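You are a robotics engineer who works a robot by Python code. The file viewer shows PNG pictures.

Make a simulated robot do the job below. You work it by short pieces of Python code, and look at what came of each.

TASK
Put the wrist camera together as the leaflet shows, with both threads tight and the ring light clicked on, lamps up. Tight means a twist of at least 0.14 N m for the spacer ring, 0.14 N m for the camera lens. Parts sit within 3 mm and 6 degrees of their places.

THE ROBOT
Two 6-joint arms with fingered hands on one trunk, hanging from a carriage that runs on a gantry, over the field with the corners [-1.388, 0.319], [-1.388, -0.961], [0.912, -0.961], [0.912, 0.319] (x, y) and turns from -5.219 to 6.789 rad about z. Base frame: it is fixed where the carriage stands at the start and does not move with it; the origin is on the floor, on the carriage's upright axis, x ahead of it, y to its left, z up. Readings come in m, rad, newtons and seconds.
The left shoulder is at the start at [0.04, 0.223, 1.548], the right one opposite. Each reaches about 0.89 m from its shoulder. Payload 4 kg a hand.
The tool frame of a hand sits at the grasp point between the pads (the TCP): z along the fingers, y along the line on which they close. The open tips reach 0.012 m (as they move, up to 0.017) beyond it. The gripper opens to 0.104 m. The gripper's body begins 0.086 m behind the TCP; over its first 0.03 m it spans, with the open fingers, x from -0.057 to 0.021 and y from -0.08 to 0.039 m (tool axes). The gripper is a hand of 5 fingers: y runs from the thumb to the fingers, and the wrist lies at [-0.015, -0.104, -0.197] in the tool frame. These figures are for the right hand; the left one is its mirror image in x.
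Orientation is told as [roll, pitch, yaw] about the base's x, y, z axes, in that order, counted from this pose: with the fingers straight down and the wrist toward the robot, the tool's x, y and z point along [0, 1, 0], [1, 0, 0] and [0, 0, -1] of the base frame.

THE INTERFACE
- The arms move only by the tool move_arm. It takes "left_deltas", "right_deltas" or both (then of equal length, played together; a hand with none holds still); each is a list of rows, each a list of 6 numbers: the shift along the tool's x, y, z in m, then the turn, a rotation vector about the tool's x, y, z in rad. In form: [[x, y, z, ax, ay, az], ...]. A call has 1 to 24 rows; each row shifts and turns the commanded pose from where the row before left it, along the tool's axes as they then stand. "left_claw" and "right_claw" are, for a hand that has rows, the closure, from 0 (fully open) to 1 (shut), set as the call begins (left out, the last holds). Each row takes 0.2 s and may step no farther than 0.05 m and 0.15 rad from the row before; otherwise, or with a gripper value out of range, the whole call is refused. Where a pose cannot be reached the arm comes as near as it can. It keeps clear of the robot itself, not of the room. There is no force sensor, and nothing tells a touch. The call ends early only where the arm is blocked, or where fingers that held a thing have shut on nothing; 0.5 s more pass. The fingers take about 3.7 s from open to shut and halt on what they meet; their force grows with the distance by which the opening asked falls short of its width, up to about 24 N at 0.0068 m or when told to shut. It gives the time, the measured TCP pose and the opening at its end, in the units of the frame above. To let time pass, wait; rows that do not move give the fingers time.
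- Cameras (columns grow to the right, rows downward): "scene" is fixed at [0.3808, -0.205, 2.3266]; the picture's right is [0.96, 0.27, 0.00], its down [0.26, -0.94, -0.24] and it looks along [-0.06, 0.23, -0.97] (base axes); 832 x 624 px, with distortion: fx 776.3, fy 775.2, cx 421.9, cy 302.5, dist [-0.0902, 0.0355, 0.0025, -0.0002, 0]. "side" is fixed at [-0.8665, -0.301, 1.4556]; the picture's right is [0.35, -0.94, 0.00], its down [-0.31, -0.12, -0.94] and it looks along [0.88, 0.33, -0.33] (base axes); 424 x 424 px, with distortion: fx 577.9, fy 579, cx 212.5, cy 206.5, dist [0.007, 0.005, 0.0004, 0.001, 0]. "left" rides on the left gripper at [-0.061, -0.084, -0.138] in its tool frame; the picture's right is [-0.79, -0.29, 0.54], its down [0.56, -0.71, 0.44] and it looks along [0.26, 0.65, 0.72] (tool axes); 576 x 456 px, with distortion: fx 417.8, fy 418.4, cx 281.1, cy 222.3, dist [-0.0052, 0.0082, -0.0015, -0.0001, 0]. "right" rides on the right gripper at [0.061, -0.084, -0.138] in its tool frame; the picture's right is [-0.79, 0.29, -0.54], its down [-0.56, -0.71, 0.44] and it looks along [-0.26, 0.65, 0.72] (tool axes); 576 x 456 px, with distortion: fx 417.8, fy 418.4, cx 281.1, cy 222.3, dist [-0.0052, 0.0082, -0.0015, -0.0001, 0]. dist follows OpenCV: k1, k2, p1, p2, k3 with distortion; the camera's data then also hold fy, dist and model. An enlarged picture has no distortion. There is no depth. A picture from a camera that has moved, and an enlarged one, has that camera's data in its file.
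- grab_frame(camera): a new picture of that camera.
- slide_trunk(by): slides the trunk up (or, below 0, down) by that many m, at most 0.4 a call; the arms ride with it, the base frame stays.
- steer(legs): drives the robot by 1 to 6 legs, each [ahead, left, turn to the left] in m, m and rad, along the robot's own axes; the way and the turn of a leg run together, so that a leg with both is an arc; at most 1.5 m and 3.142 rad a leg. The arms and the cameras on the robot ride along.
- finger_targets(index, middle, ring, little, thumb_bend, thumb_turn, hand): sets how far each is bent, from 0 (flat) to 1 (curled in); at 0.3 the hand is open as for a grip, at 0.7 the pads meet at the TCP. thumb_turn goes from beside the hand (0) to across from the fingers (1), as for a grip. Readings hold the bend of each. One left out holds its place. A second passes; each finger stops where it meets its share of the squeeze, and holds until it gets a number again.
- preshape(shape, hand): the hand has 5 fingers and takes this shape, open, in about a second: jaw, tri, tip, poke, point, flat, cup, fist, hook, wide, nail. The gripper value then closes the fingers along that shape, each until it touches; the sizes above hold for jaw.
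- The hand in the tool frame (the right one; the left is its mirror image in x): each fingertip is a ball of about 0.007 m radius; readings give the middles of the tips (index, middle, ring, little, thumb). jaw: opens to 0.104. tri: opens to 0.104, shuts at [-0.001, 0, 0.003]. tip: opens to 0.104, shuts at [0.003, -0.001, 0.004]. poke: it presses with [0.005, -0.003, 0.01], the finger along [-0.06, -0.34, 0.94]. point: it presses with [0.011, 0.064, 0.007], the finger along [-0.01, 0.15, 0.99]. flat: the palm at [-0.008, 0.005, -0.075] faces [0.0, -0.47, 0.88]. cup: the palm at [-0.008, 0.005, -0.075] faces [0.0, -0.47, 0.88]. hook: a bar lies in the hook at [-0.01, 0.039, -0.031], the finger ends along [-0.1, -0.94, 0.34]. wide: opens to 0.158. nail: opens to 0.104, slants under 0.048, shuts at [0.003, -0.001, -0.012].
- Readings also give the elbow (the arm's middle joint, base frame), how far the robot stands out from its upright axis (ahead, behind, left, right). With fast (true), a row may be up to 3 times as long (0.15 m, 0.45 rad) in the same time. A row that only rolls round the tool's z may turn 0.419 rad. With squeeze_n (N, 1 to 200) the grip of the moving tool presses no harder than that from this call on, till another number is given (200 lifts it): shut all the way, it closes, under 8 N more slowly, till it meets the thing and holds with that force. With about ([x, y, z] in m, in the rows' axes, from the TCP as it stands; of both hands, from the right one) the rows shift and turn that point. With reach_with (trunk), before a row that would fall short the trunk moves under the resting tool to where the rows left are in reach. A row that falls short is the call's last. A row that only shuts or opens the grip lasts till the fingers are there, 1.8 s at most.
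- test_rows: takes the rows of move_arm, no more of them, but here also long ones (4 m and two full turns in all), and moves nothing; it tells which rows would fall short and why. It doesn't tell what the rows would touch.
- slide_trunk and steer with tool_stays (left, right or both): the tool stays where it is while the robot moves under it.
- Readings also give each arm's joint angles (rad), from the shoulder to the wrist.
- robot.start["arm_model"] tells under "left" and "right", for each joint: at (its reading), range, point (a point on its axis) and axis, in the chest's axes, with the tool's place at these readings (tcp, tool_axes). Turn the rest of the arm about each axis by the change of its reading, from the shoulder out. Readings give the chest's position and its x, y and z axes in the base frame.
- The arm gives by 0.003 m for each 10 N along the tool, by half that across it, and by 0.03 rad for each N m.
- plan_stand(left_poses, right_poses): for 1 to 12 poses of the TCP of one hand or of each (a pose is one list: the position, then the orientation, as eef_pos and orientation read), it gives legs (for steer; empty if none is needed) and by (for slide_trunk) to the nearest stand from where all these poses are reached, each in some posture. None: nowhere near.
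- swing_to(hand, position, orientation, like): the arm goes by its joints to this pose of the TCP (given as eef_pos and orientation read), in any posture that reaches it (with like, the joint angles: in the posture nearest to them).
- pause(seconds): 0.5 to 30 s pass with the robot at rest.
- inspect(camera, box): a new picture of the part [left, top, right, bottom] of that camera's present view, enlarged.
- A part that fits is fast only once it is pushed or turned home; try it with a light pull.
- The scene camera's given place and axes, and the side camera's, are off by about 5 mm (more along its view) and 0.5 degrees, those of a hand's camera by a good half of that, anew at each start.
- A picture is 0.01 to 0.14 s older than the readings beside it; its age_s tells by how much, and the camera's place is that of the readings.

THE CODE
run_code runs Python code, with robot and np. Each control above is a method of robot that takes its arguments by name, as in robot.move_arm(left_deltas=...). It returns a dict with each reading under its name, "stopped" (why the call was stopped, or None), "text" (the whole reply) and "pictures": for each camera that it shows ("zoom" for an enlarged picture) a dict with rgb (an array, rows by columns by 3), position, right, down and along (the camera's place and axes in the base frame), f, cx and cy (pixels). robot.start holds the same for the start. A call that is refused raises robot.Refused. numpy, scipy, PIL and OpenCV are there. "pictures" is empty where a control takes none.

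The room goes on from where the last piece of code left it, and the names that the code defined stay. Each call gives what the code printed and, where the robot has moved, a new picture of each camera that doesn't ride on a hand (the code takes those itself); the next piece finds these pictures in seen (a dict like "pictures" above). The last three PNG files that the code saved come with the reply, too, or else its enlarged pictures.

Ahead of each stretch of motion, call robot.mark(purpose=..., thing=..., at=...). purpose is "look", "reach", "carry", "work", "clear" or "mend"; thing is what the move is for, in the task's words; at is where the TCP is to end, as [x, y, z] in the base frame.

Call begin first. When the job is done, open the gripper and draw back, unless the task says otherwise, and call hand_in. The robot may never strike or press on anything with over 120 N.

Request:
begin()

```text
The code runs in /workdir/runs/start0.
time_s: 0.0
left_eef_pos: [0.2686, 0.3602, 1.0691]
left_orientation: [-0.001, 0.001, 0.0]
left_grip_width: 0.1036
left_shape: jaw
left_bend: [0.3, 0.3, 0.3, 0.3, 0.3, 0.98]
left_fingertips: [[-0.0108, 0.0581, 0.0027], [0.0096, 0.0593, 0.0041], [0.0317, 0.0581, -0.0003], [0.0551, 0.0546, -0.0175], [-0.0006, -0.0589, 0.0014]]
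left_joint angles: [-0.819, 0.639, 0.0, 2.271, 0.091, -0.787, 0.572]
left_elbow: [-0.1417, 0.4302, 1.337]
right_eef_pos: [0.5917, -0.4233, 1.1174]
right_orientation: [0.002, -0.001, -0.001]
right_grip_width: 0.1039
right_shape: jaw
right_bend: [0.3, 0.3, 0.3, 0.3, 0.3, 0.98]
right_fingertips: [[0.0112, 0.0585, 0.0027], [-0.0104, 0.059, 0.0042], [-0.0313, 0.0587, 0.0001], [-0.0557, 0.0547, -0.0179], [-0.0004, -0.0593, 0.0016]]
right_joint angles: [0.377, 0.384, 0.0, 1.452, 0.4, -1.192, -0.047]
right_elbow: [0.1881, -0.3513, 1.2624]
trunk travel left (down, up): [-0.721, 0.079]
robot x, y, heading: [0.0005, 0.0002, 0.003]
stands out: [0.668, 0.217, 0.505, 0.487]
chest position: [-0.0001, 0.0006, 1.5489]
chest axes: [[1.0, 0.0, 0.0], [0.0, 1.0, 0.0], [0.0, 0.0, 1.0]]
at 0 s; pictures: scene, side
```

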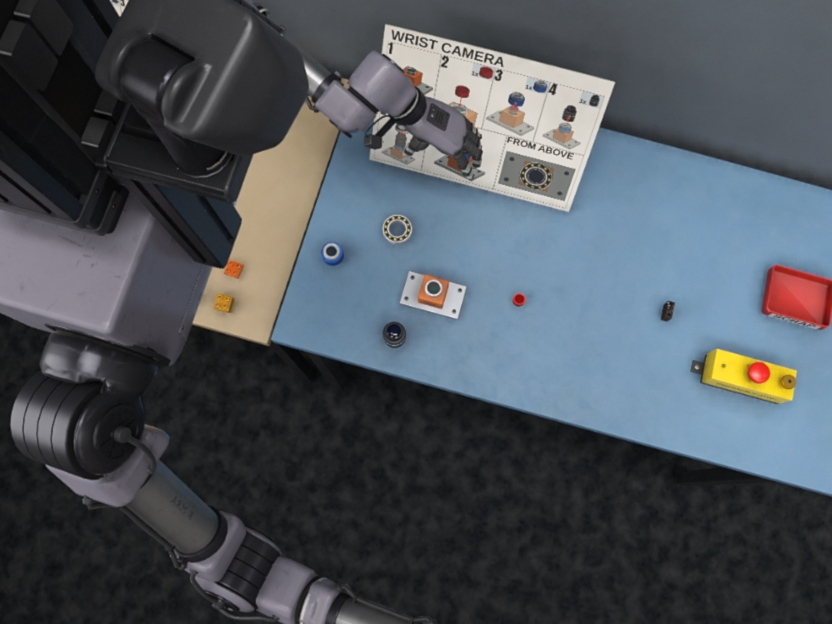

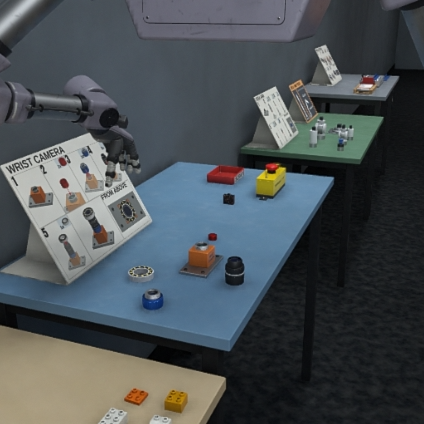

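```python
from PIL import Image
print(robot.start.keys())
def save(p,name):
    Image.fromarray(p['rgb']).save(name)
r=robot.inspect(camera='side',box=[0,130,160,290]); print(r['text']); save(r['pictures']['zoom'],'a.png')
r=robot.inspect(camera='scene',box=[360,15,630,220]); save(r['pictures']['zoom'],'b.png')
r=robot.inspect(camera='scene',box=[305,195,545,375]); save(r['pictures']['zoom'],'c.png')
print({k:(v if k!='rgb' else v.shape) for k,v in r['pictures']['zoom'].items()})
print(robot.start['arm_model'])
```

```text
dict_keys(['stopped', 'text', 'time_s', 'left_eef_pos', 'left_orientation', 'left_grip_width', 'left_shape', 'left_bend', 'left_fingertips', 'left_joint angles', 'left_elbow', 'right_eef_pos', 'right_orientation', 'right_grip_width', 'right_shape', 'right_bend', 'right_fingertips', 'right_joint angles', 'right_elbow', 'trunk travel left (down, up)', 'robot x, y, heading', 'stands out', 'chest position', 'chest axes', 'pictures', 'arm_model'])
2.65 times; it has an f, cx and cy of its own
{'position': array([ 0.3808, -0.205 ,  2.3266]), 'right': array([0.9637, 0.2671, 0.    ]), 'down': array([ 0.2592, -0.9352, -0.2414]), 'along': array([-0.0645,  0.2326, -0.9704]), 'f': 2679.5, 'cx': 405.0, 'cy': 374.9, 'age_s': 0.07, 'rgb': (627, 832, 3)}
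{'left': {'at': [-0.81804, 0.63844, 0.0, 2.2705, 0.08988, -0.78784, 0.57212], 'range': [[-1.15192, 2.96706], [-0.40143, 2.56563], [0.0, 0.0], [0.03491, 2.51327], [-2.86234, 2.86234], [-2.00713, 2.00713], [-3.00197, 3.00197]], 'point': [[0.04, 0.1524, 0.0], [0.04, 0.223, 0.0], [-0.0205, 0.2845, -0.0567], [-0.141, 0.4281, -0.211], [-0.0522, 0.4039, -0.2582], [0.164, 0.3759, -0.2808], [0.1971, 0.3759, -0.3247]], 'axis': [[0.0, -1.0, 0.0], [0.6837, 0.0, -0.7298], [0.0, 0.0, 0.0], [-0.4349, -0.803, -0.4074], [-0.9004, 0.3838, 0.2047], [-0.4324, -0.8407, -0.3258], [-0.6017, 0.0, 0.7987]], 'slides': [False, False, False, False, False, False, False], 'tcp': [0.2684, 0.3609, -0.478], 'tool_axes': [[-0.0001, 1.0, 0.0], [1.0, 0.0001, -0.0001], [-0.0001, 0.0, -1.0]]}, 'right': {'at': [0.37682, 0.38432, 0.0, 1.45229, 0.39916, -1.19241, -0.048], 'range': [[-1.15192, 2.96706], [-0.40143, 2.56563], [0.0, 0.0], [0.03491, 2.51327], [-2.86234, 2.86234], [-2.00713, 2.00713], [-3.00197, 3.00197]], 'point': [[0.04, -0.1523, 0.0], [0.04, -0.223, 0.0], [0.0752, -0.2617, -0.089], [0.1855, -0.352, -0.2855], [0.2877, -0.3677, -0.2867], [0.4877, -0.4395, -0.2331], [0.5208, -0.4395, -0.277]], 'axis': [[0.0, -1.0, 0.0], [-0.9298, 0.0, -0.368], [0.0, 0.0, 0.0], [-0.138, -0.927, 0.3487], [0.9637, -0.0444, 0.2634], [-0.0382, -0.9989, -0.0284], [0.6017, -0.0003, -0.7988]], 'slides': [False, False, False, False, False, False, False], 'tcp': [0.5921, -0.4246, -0.4304], 'tool_axes': [[0.0, 1.0, -0.0005], [1.0, 0.0, -0.0002], [-0.0002, -0.0005, -1.0]]}}
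at 0 s; pictures: a.png, b.png, c.png
```

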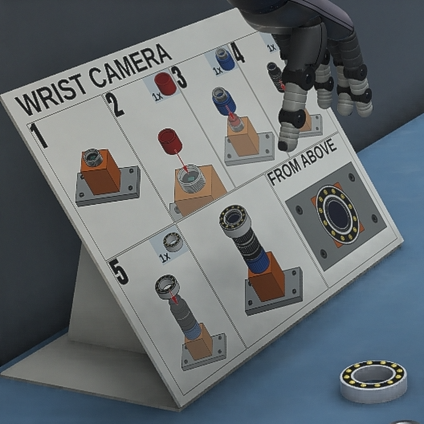

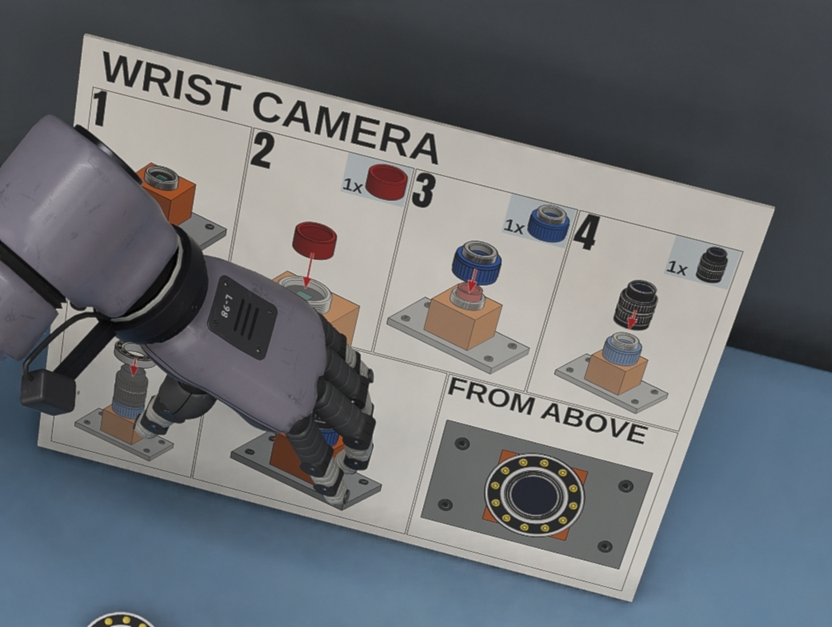

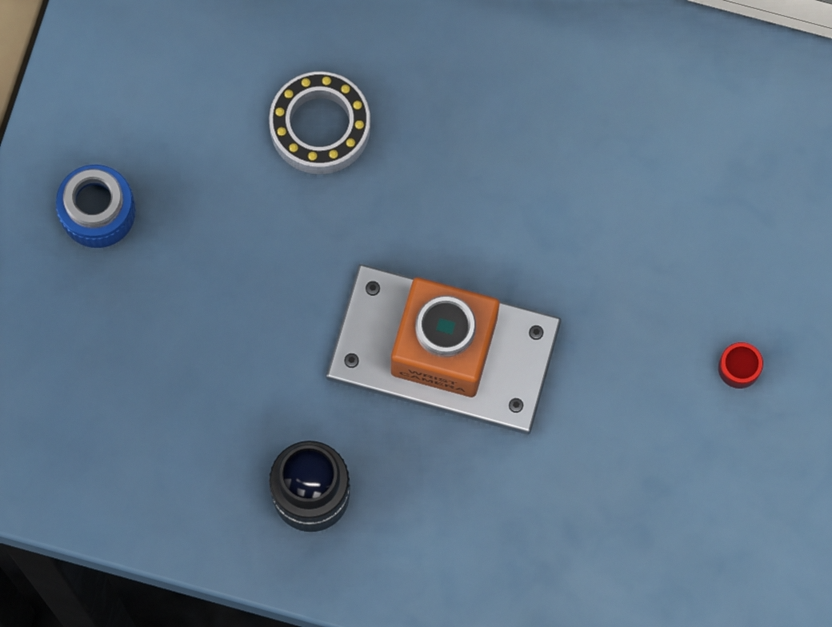

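```python
def zoom(cam,box,name=None):
    r=robot.inspect(camera=cam,box=box); p=r['pictures']['zoom']
    if name: save(p,name)
    return p
zoom('scene',[432,55,552,145],'a.png')
zoom('scene',[505,70,625,160],'b.png')
p=zoom('side',[30,190,125,285]); Image.fromarray(p['rgb']).resize((848,848),Image.LANCZOS).save('c.png')
```

```text
at 0 s; pictures: a.png, b.png, c.png
```

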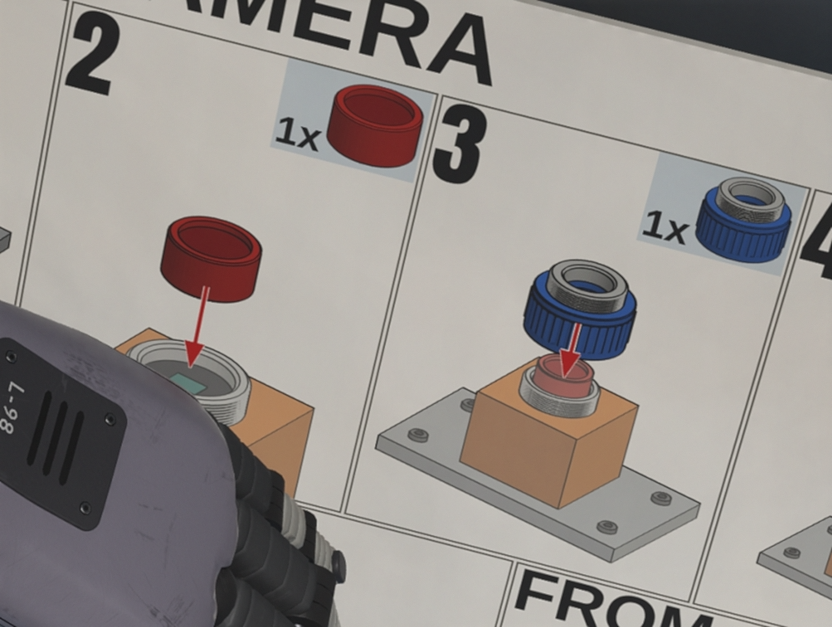

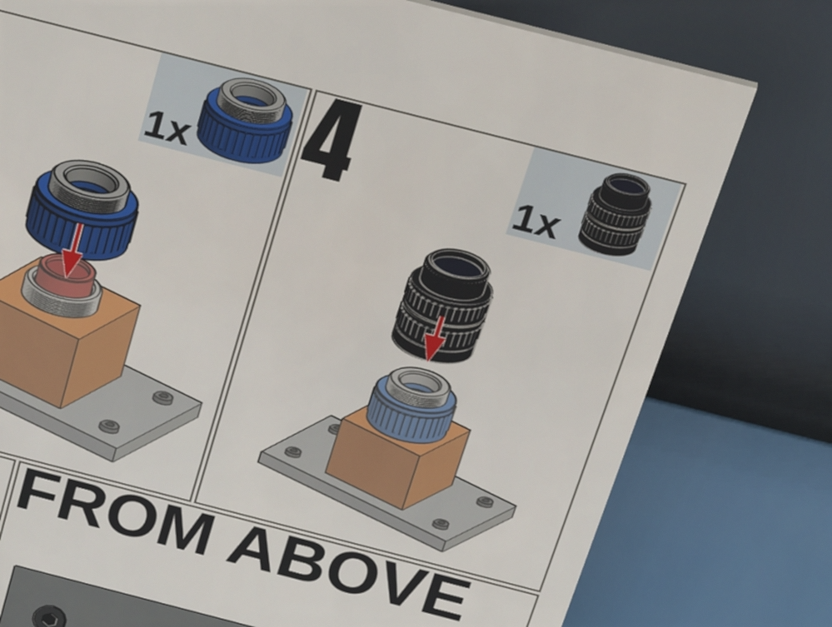

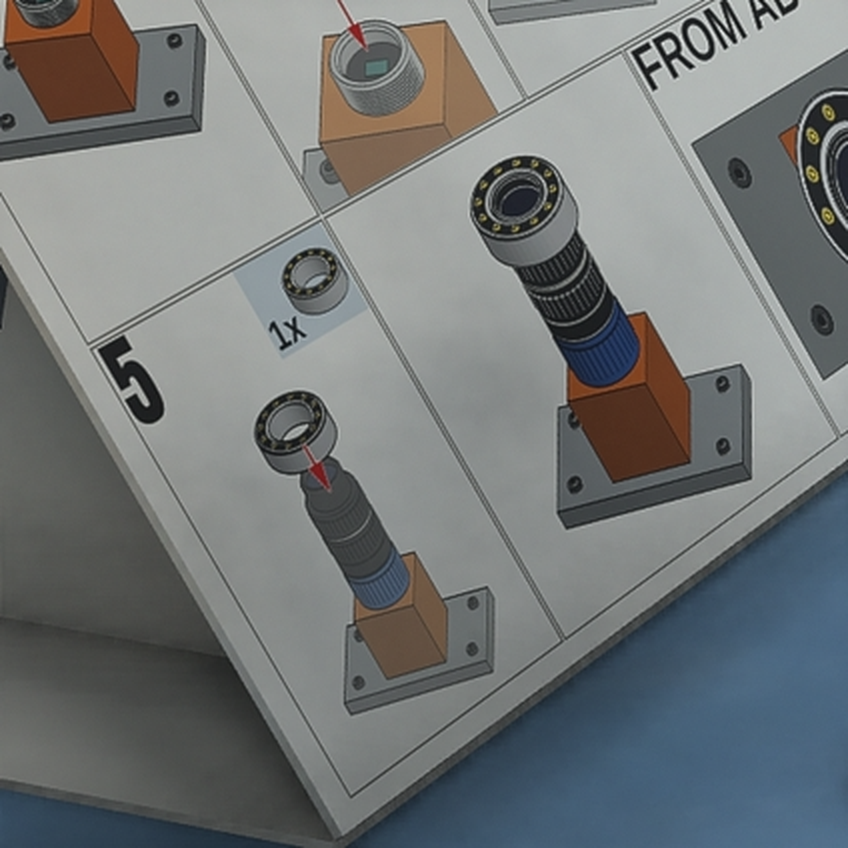

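```python
def big(p,name,s=2):
    im=Image.fromarray(p['rgb']); im.resize((im.width*s,im.height*s),Image.LANCZOS).save(name)
big(zoom('side',[175,220,255,300]),'a.png')
big(zoom('side',[112,250,182,320]),'b.png')
r=robot.grab_frame(camera='left'); big(r['pictures']['left'],'c.png')
print({k:(v if k!='rgb' else v.shape) for k,v in r['pictures']['left'].items()})
```

```text
{'position': array([0.1835, 0.3008, 1.206 ]), 'right': array([-0.2884, -0.7886, -0.5432]), 'down': array([-0.7051,  0.5587, -0.4366]), 'along': array([ 0.6477,  0.2571, -0.7172]), 'f': 417.8, 'cx': 281.1, 'cy': 222.3, 'fy': 418.4, 'dist': array([-0.0052,  0.0082, -0.0015, -0.0001,  0.    ]), 'model': 'radial', 'age_s': 0.072, 'rgb': (456, 576, 3)}
at 0 s; pictures: a.png, b.png, c.png
```

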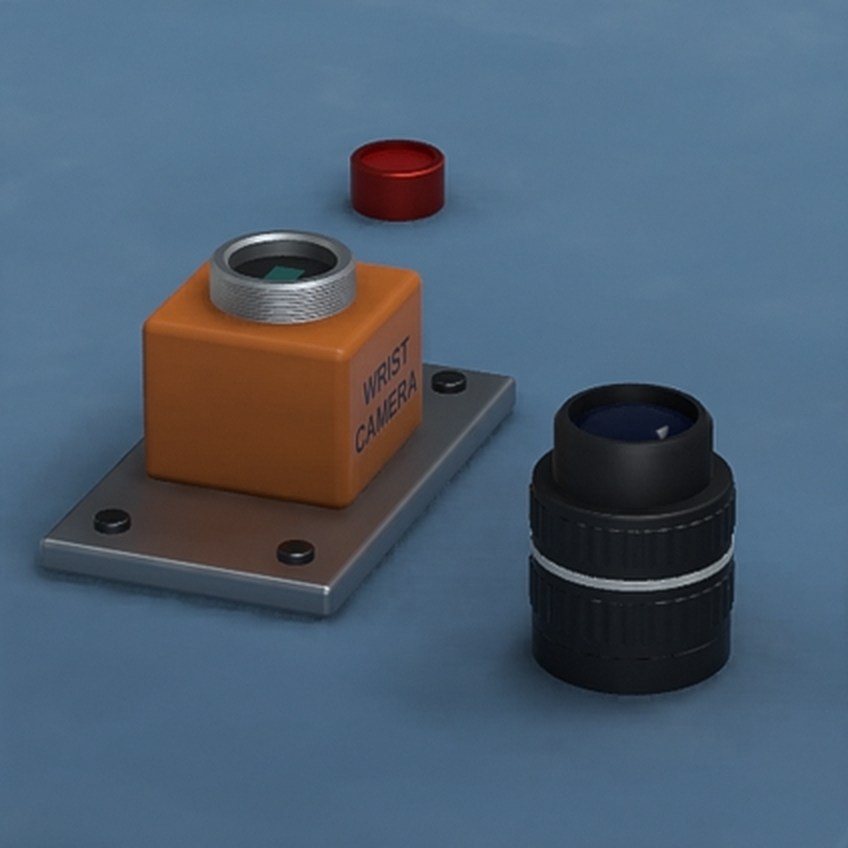

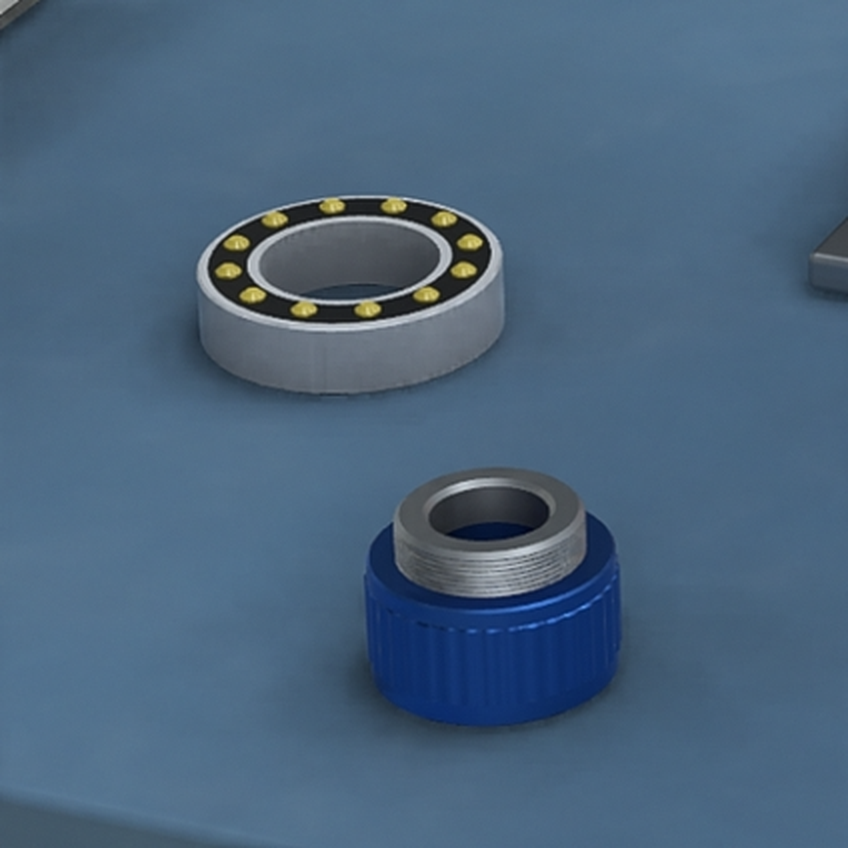

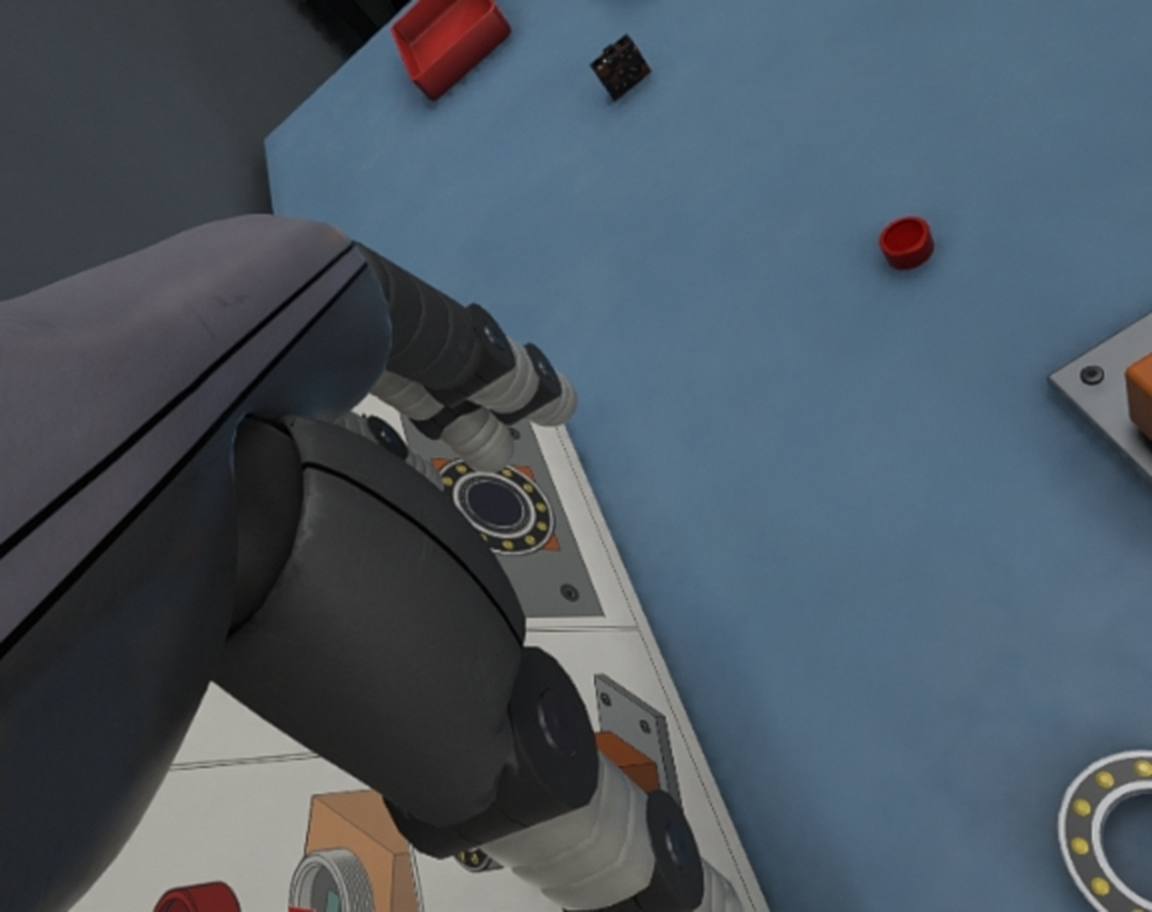

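```python
import cv2, pickle
from scipy.spatial.transform import Rotation as Rot
from scipy.optimize import least_squares
def camR(p):
    M=np.array([p['right'],p['down'],p['along']],float)
    U,S,Vt=np.linalg.svd(M); return U@Vt
def proj(p,X):
    X=np.atleast_2d(X); c=(X-p['position'])@camR(p).T
    x=c[:,0]/c[:,2]; y=c[:,1]/c[:,2]
    if 'dist' in p and p['dist'] is not None:
        k1,k2,p1,p2,k3=p['dist']; r2=x*x+y*y; rad=1+k1*r2+k2*r2**2+k3*r2**3
        x,y=x*rad+2*p1*x*y+p2*(r2+2*x*x), y*rad+p1*(r2+2*y*y)+2*p2*x*y
    return np.c_[p['f']*x+p['cx'],p.get('fy',p['f'])*y+p['cy']]
def ray(p,uv):
    K=np.array([[p['f'],0,p['cx']],[0,p.get('fy',p['f']),p['cy']],[0,0,1]])
    d=np.array(p['dist'],float) if 'dist' in p else np.zeros(5)
    xy=cv2.undistortPoints(np.array([[uv]],float),K,d)[0,0]
    v=camR(p).T@np.array([xy[0],xy[1],1]); return np.array(p['position']),v/np.linalg.norm(v)
def tri(obs):
    A=np.zeros((3,3));b=np.zeros(3);rs=[ray(p,uv) for p,uv in obs]
    for o,d in rs:
        M=np.eye(3)-np.outer(d,d);A+=M;b+=M@o
    X=np.linalg.solve(A,b)
    return X,[np.linalg.norm(np.cross(X-o,d)) for o,d in rs]
def atz(p,uv,z):
    o,d=ray(p,uv); return o+d*(z-o[2])/d[2]
Z={}
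def zc(cam,c,h):
    w=h*4/3 if cam=='scene' else (h*576/456 if cam in('left','right') else h)
    return zoom(cam,[int(round(c[0]-w)),int(round(c[1]-h)),int(round(c[0]+w)),int(round(c[1]+h))])
Z['sc_body']=zc('scene',(434,294),45);Z['sc_red']=zc('scene',(519,299),45);Z['sc_blue']=zc('scene',(333,254),45);Z['sc_ring']=zc('scene',(397,229),45);Z['sc_lens']=zc('scene',(394,334),45)
Z['si_body']=zc('side',(201,260),30);Z['si_red']=zc('side',(212,237),30);Z['si_blue']=zc('side',(153,299),30);Z['si_ring']=zc('side',(141,274),30);Z['si_lens']=zc('side',(234,271),30)
Z['L0']=robot.grab_frame(camera='left')['pictures']['left']
for k,p in Z.items(): print(k,p['f'],p['cx'],p['cy'],p['rgb'].shape)
save(Z['sc_body'],'a.png');big(Z['si_body'],'b.png')
big(robot.grab_frame(camera='right')['pictures']['right'],'c.png',1)
```

```text
sc_body 5374.2 332.0 372.7 (627, 832, 3)
sc_red 5351.5 -255.7 338.7 (627, 832, 3)
sc_blue 5347.8 1031.1 650.1 (627, 832, 3)
sc_ring 5362.9 588.6 823.8 (627, 832, 3)
sc_lens 5374.2 609.3 94.8 (627, 832, 3)
si_body 4084.5 293.3 -165.5 (424, 424, 3)
si_red 4084.5 215.4 -3.3 (424, 424, 3)
si_blue 4084.5 632.4 -440.5 (424, 424, 3)
si_ring 4084.5 717.3 -264.2 (424, 424, 3)
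si_lens 4084.5 60.2 -242.9 (424, 424, 3)
L0 417.8 281.1 222.3 (456, 576, 3)
at 0 s; pictures: a.png, b.png, c.png
```

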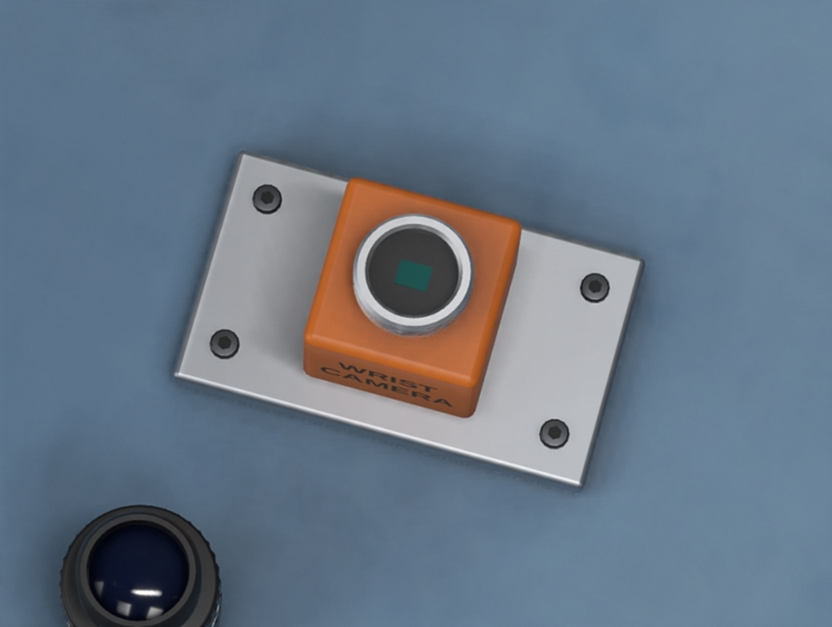

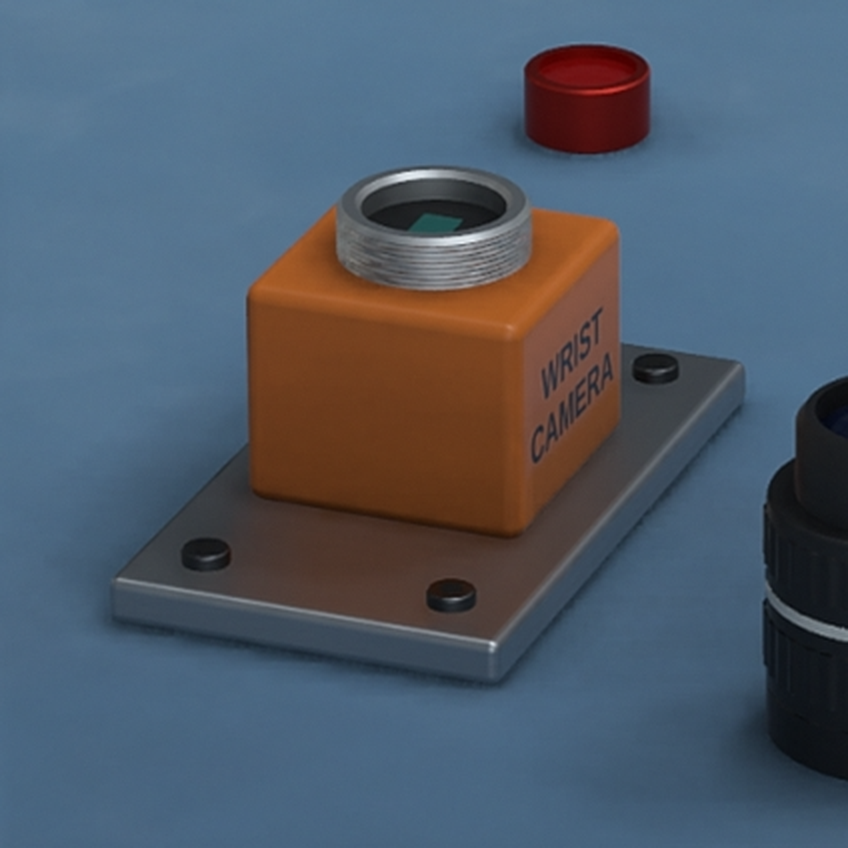

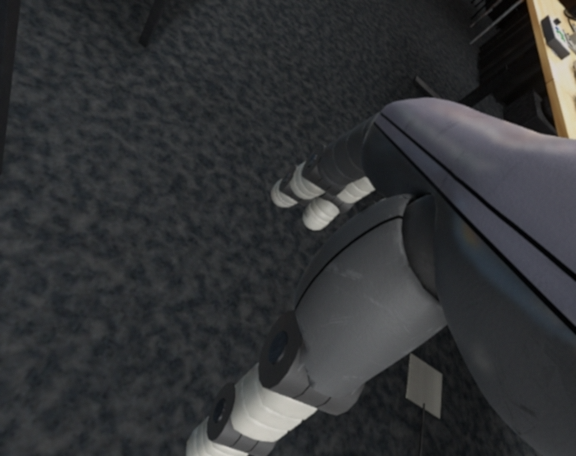

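```python
def crop(p,box,s):
    im=Image.fromarray(p['rgb']).crop(box); return im.resize((im.width*s,im.height*s),Image.LANCZOS)
W=Image.new('RGB',(1000,1000))
for i,k in enumerate(['sc_red','sc_blue','sc_ring','sc_lens']):
    W.paste(crop(Z[k],(291,188,541,438),2),((i%2)*500,(i//2)*500))
W.save('a.png')
W=Image.new('RGB',(1200,1200))
for i,k in enumerate(['si_red','si_blue','si_ring','si_lens']):
    W.paste(crop(Z[k],(62,62,362,362),2),((i%2)*600,(i//2)*600))
W.save('b.png')
Z['L_red']=zc('left',(453,121),40); Z['L_pl']=zoom('left',[476,150,576,230]);Z['L_ring']=zoom('left',[476,370,576,450])
W=Image.new('RGB',(1152,912))
for i,k in enumerate(['L_red','L_pl','L_ring']):
    W.paste(Image.fromarray(Z[k]['rgb']),((i%2)*576,(i//2)*456)); print(Z[k]['rgb'].shape)
W.save('c.png')
```

```text
(454, 576, 3)
(454, 576, 3)
(454, 576, 3)
at 0 s; pictures: a.png, b.png, c.png
```

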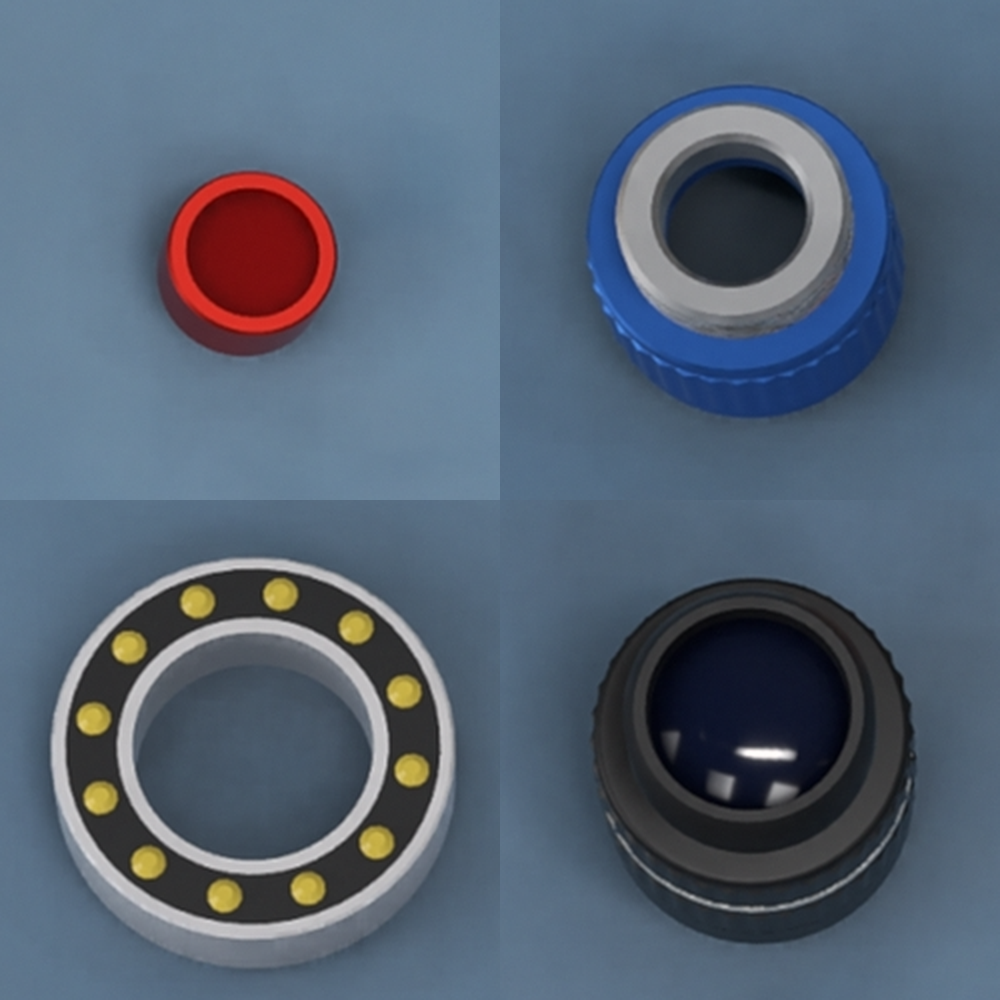

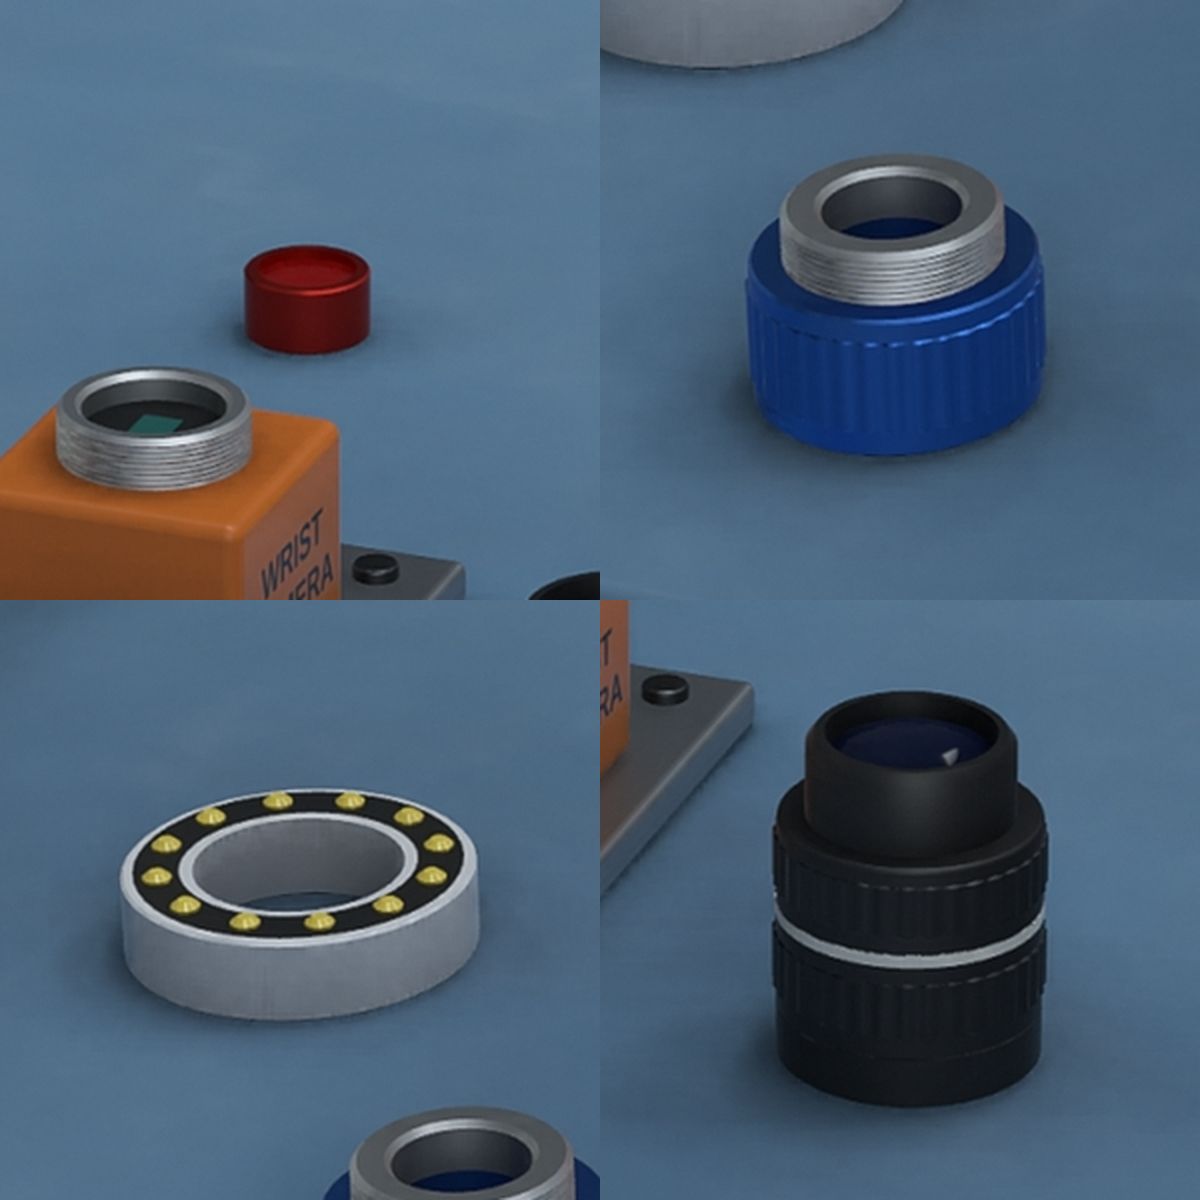

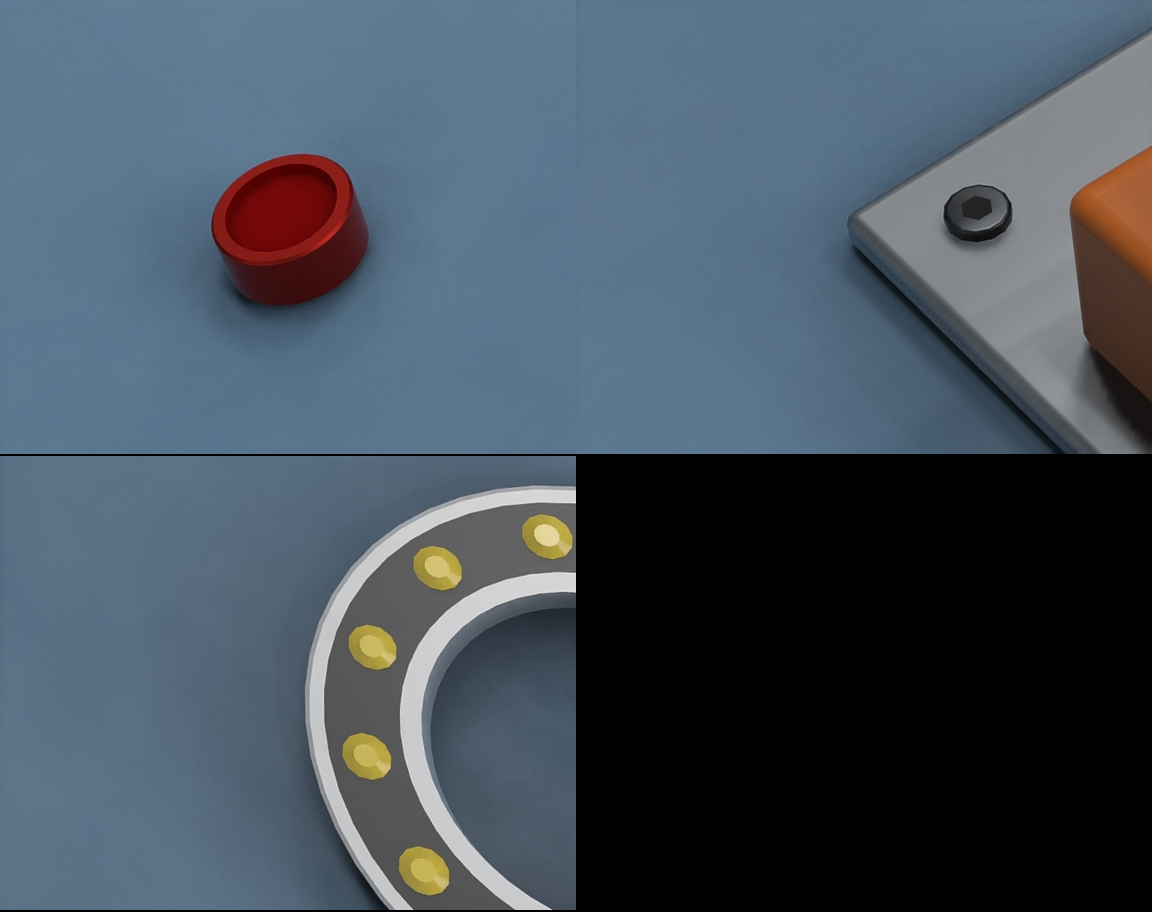

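```python
def sc(u,v): return (291+(u%500+.5)/2-.5,188+(v%500+.5)/2-.5)
def si(u,v): return (62+(u%600+.5)/2-.5,62+(v%600+.5)/2-.5)
def h(u,v): return ((u+.5)/2-.5,(v+.5)/2-.5)
OBS={
'red':[('sc_red',sc(253,251)),('si_red',si(307,268.5)),('L_red',(281.5,208))],
'blue':[('sc_blue',sc(732,209)),('si_blue',si(891,203))],
'ring':[('sc_ring',sc(253,746)),('si_ring',si(299,866))],
'lens':[('sc_lens',sc(748,710)),('si_lens',si(911,733))],
'neck':[('sc_body',(413,271)),('si_body',h(433,203.5))],
's1':[('sc_body',(266.5,198.5)),('si_body',h(205.5,549))],
's2':[('sc_body',(224,343)),('si_body',h(451,589.5))],
's3':[('sc_body',(554,433)),('si_body',h(655,362.5))],
's4':[('sc_body',(594.5,286.5)),('L_pl',(977-576,208.5))],
}
for k,o in OBS.items():
    X,e=tri([(Z[a],b) for a,b in o]); print(k,X.round(4),np.round(e,4))
print(tri([(Z[a],b) for a,b in OBS['red'][:2]]))
```

```text
red [0.4695 0.2075 0.867 ] [0.007  0.006  0.0099]
blue [0.0885 0.1917 0.8902] [0.0007 0.0007]
ring [0.1969 0.2751 0.8735] [0.0009 0.0009]
lens [0.2513 0.0666 0.9148] [0.0001 0.0001]
neck [0.3008 0.166  0.9157] [0.0005 0.0005]
s1 [0.2528 0.1875 0.8699] [0.0004 0.0004]
s2 [0.2527 0.144  0.87  ] [0.0004 0.0004]
s3 [0.3483 0.1437 0.87  ] [0.0003 0.0003]
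s4 [0.3541 0.1971 0.8591] [0.0086 0.0086]
(array([0.46417382, 0.200277  , 0.87248143]), [np.float64(0.0007471188485556249), np.float64(0.0007471188485556263)])
at 0 s; pictures: none, as the robot has not moved
```

```python
R0=np.array([[0,1,0],[1,0,0],[0,0,-1.]]).T
def Rof(o): return Rot.from_euler('xyz',o).as_matrix()@R0
def pose(r,hand): return np.array(r[hand+'_eef_pos']),Rof(r[hand+'_orientation'])
def tips(r,hand):
    p,R=pose(r,hand); return p+np.array(r[hand+'_fingertips'])@R.T
st=robot.start
T=tips(st,'left'); print(T)
from PIL import ImageDraw
def overlay(p,pts=(),rad=0.007,s=2,curves=()):
    im=Image.fromarray(p['rgb']); im=im.resize((im.width*s,im.height*s),Image.LANCZOS); d=ImageDraw.Draw(im)
    for X in pts:
        uv=(proj(p,X)[0]+.5)*s-.5; rr=rad*p['f']/((X-p['position'])@p['along'])*s
        d.ellipse([uv[0]-rr,uv[1]-rr,uv[0]+rr,uv[1]+rr],outline=(0,255,0)); d.point(tuple(uv),fill=(255,0,0))
    for C in curves:
        uv=(proj(p,C)+.5)*s-.5; d.line([tuple(x) for x in uv],fill=(0,255,0))
    return im
P0=st['pictures']
print(proj(P0['scene'],T),proj(P0['side'],T)); print(P0['scene'].keys())
Z['sc_h0']=zc('scene',(440,160),52); Z['si_h0']=zc('side',(120,165),35)
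overlay(Z['sc_h0'],T).save('a.png'); overlay(Z['si_h0'],T,s=3).save('b.png')
Z['L_f']=zc('left',(258,205),45); overlay(Z['L_f'],T).save('c.png')
```

```text
[[0.32669728 0.34939731 1.0663527 ]
 [0.32789586 0.3697959  1.0649311 ]
 [0.32670024 0.39190028 1.0693102 ]
 [0.32321742 0.41531747 1.08649028]
 [0.20969863 0.3595986  1.0677595 ]]
[[476.64255869 172.51282898]
 [480.11917809 162.723755  ]
 [482.73218471 150.45187664]
 [484.82377323 134.00796061]
 [413.92472042 150.66679754]] [[134.5310597  172.31572298]
 [127.32458064 171.928454  ]
 [118.9768435  169.4420781 ]
 [109.43051973 162.08683162]
 [105.93075426 184.86077542]]
dict_keys(['position', 'right', 'down', 'along', 'f', 'cx', 'cy', 'fy', 'dist', 'model', 'age_s', 'rgb'])
at 0 s; pictures: a.png, b.png, c.png
```

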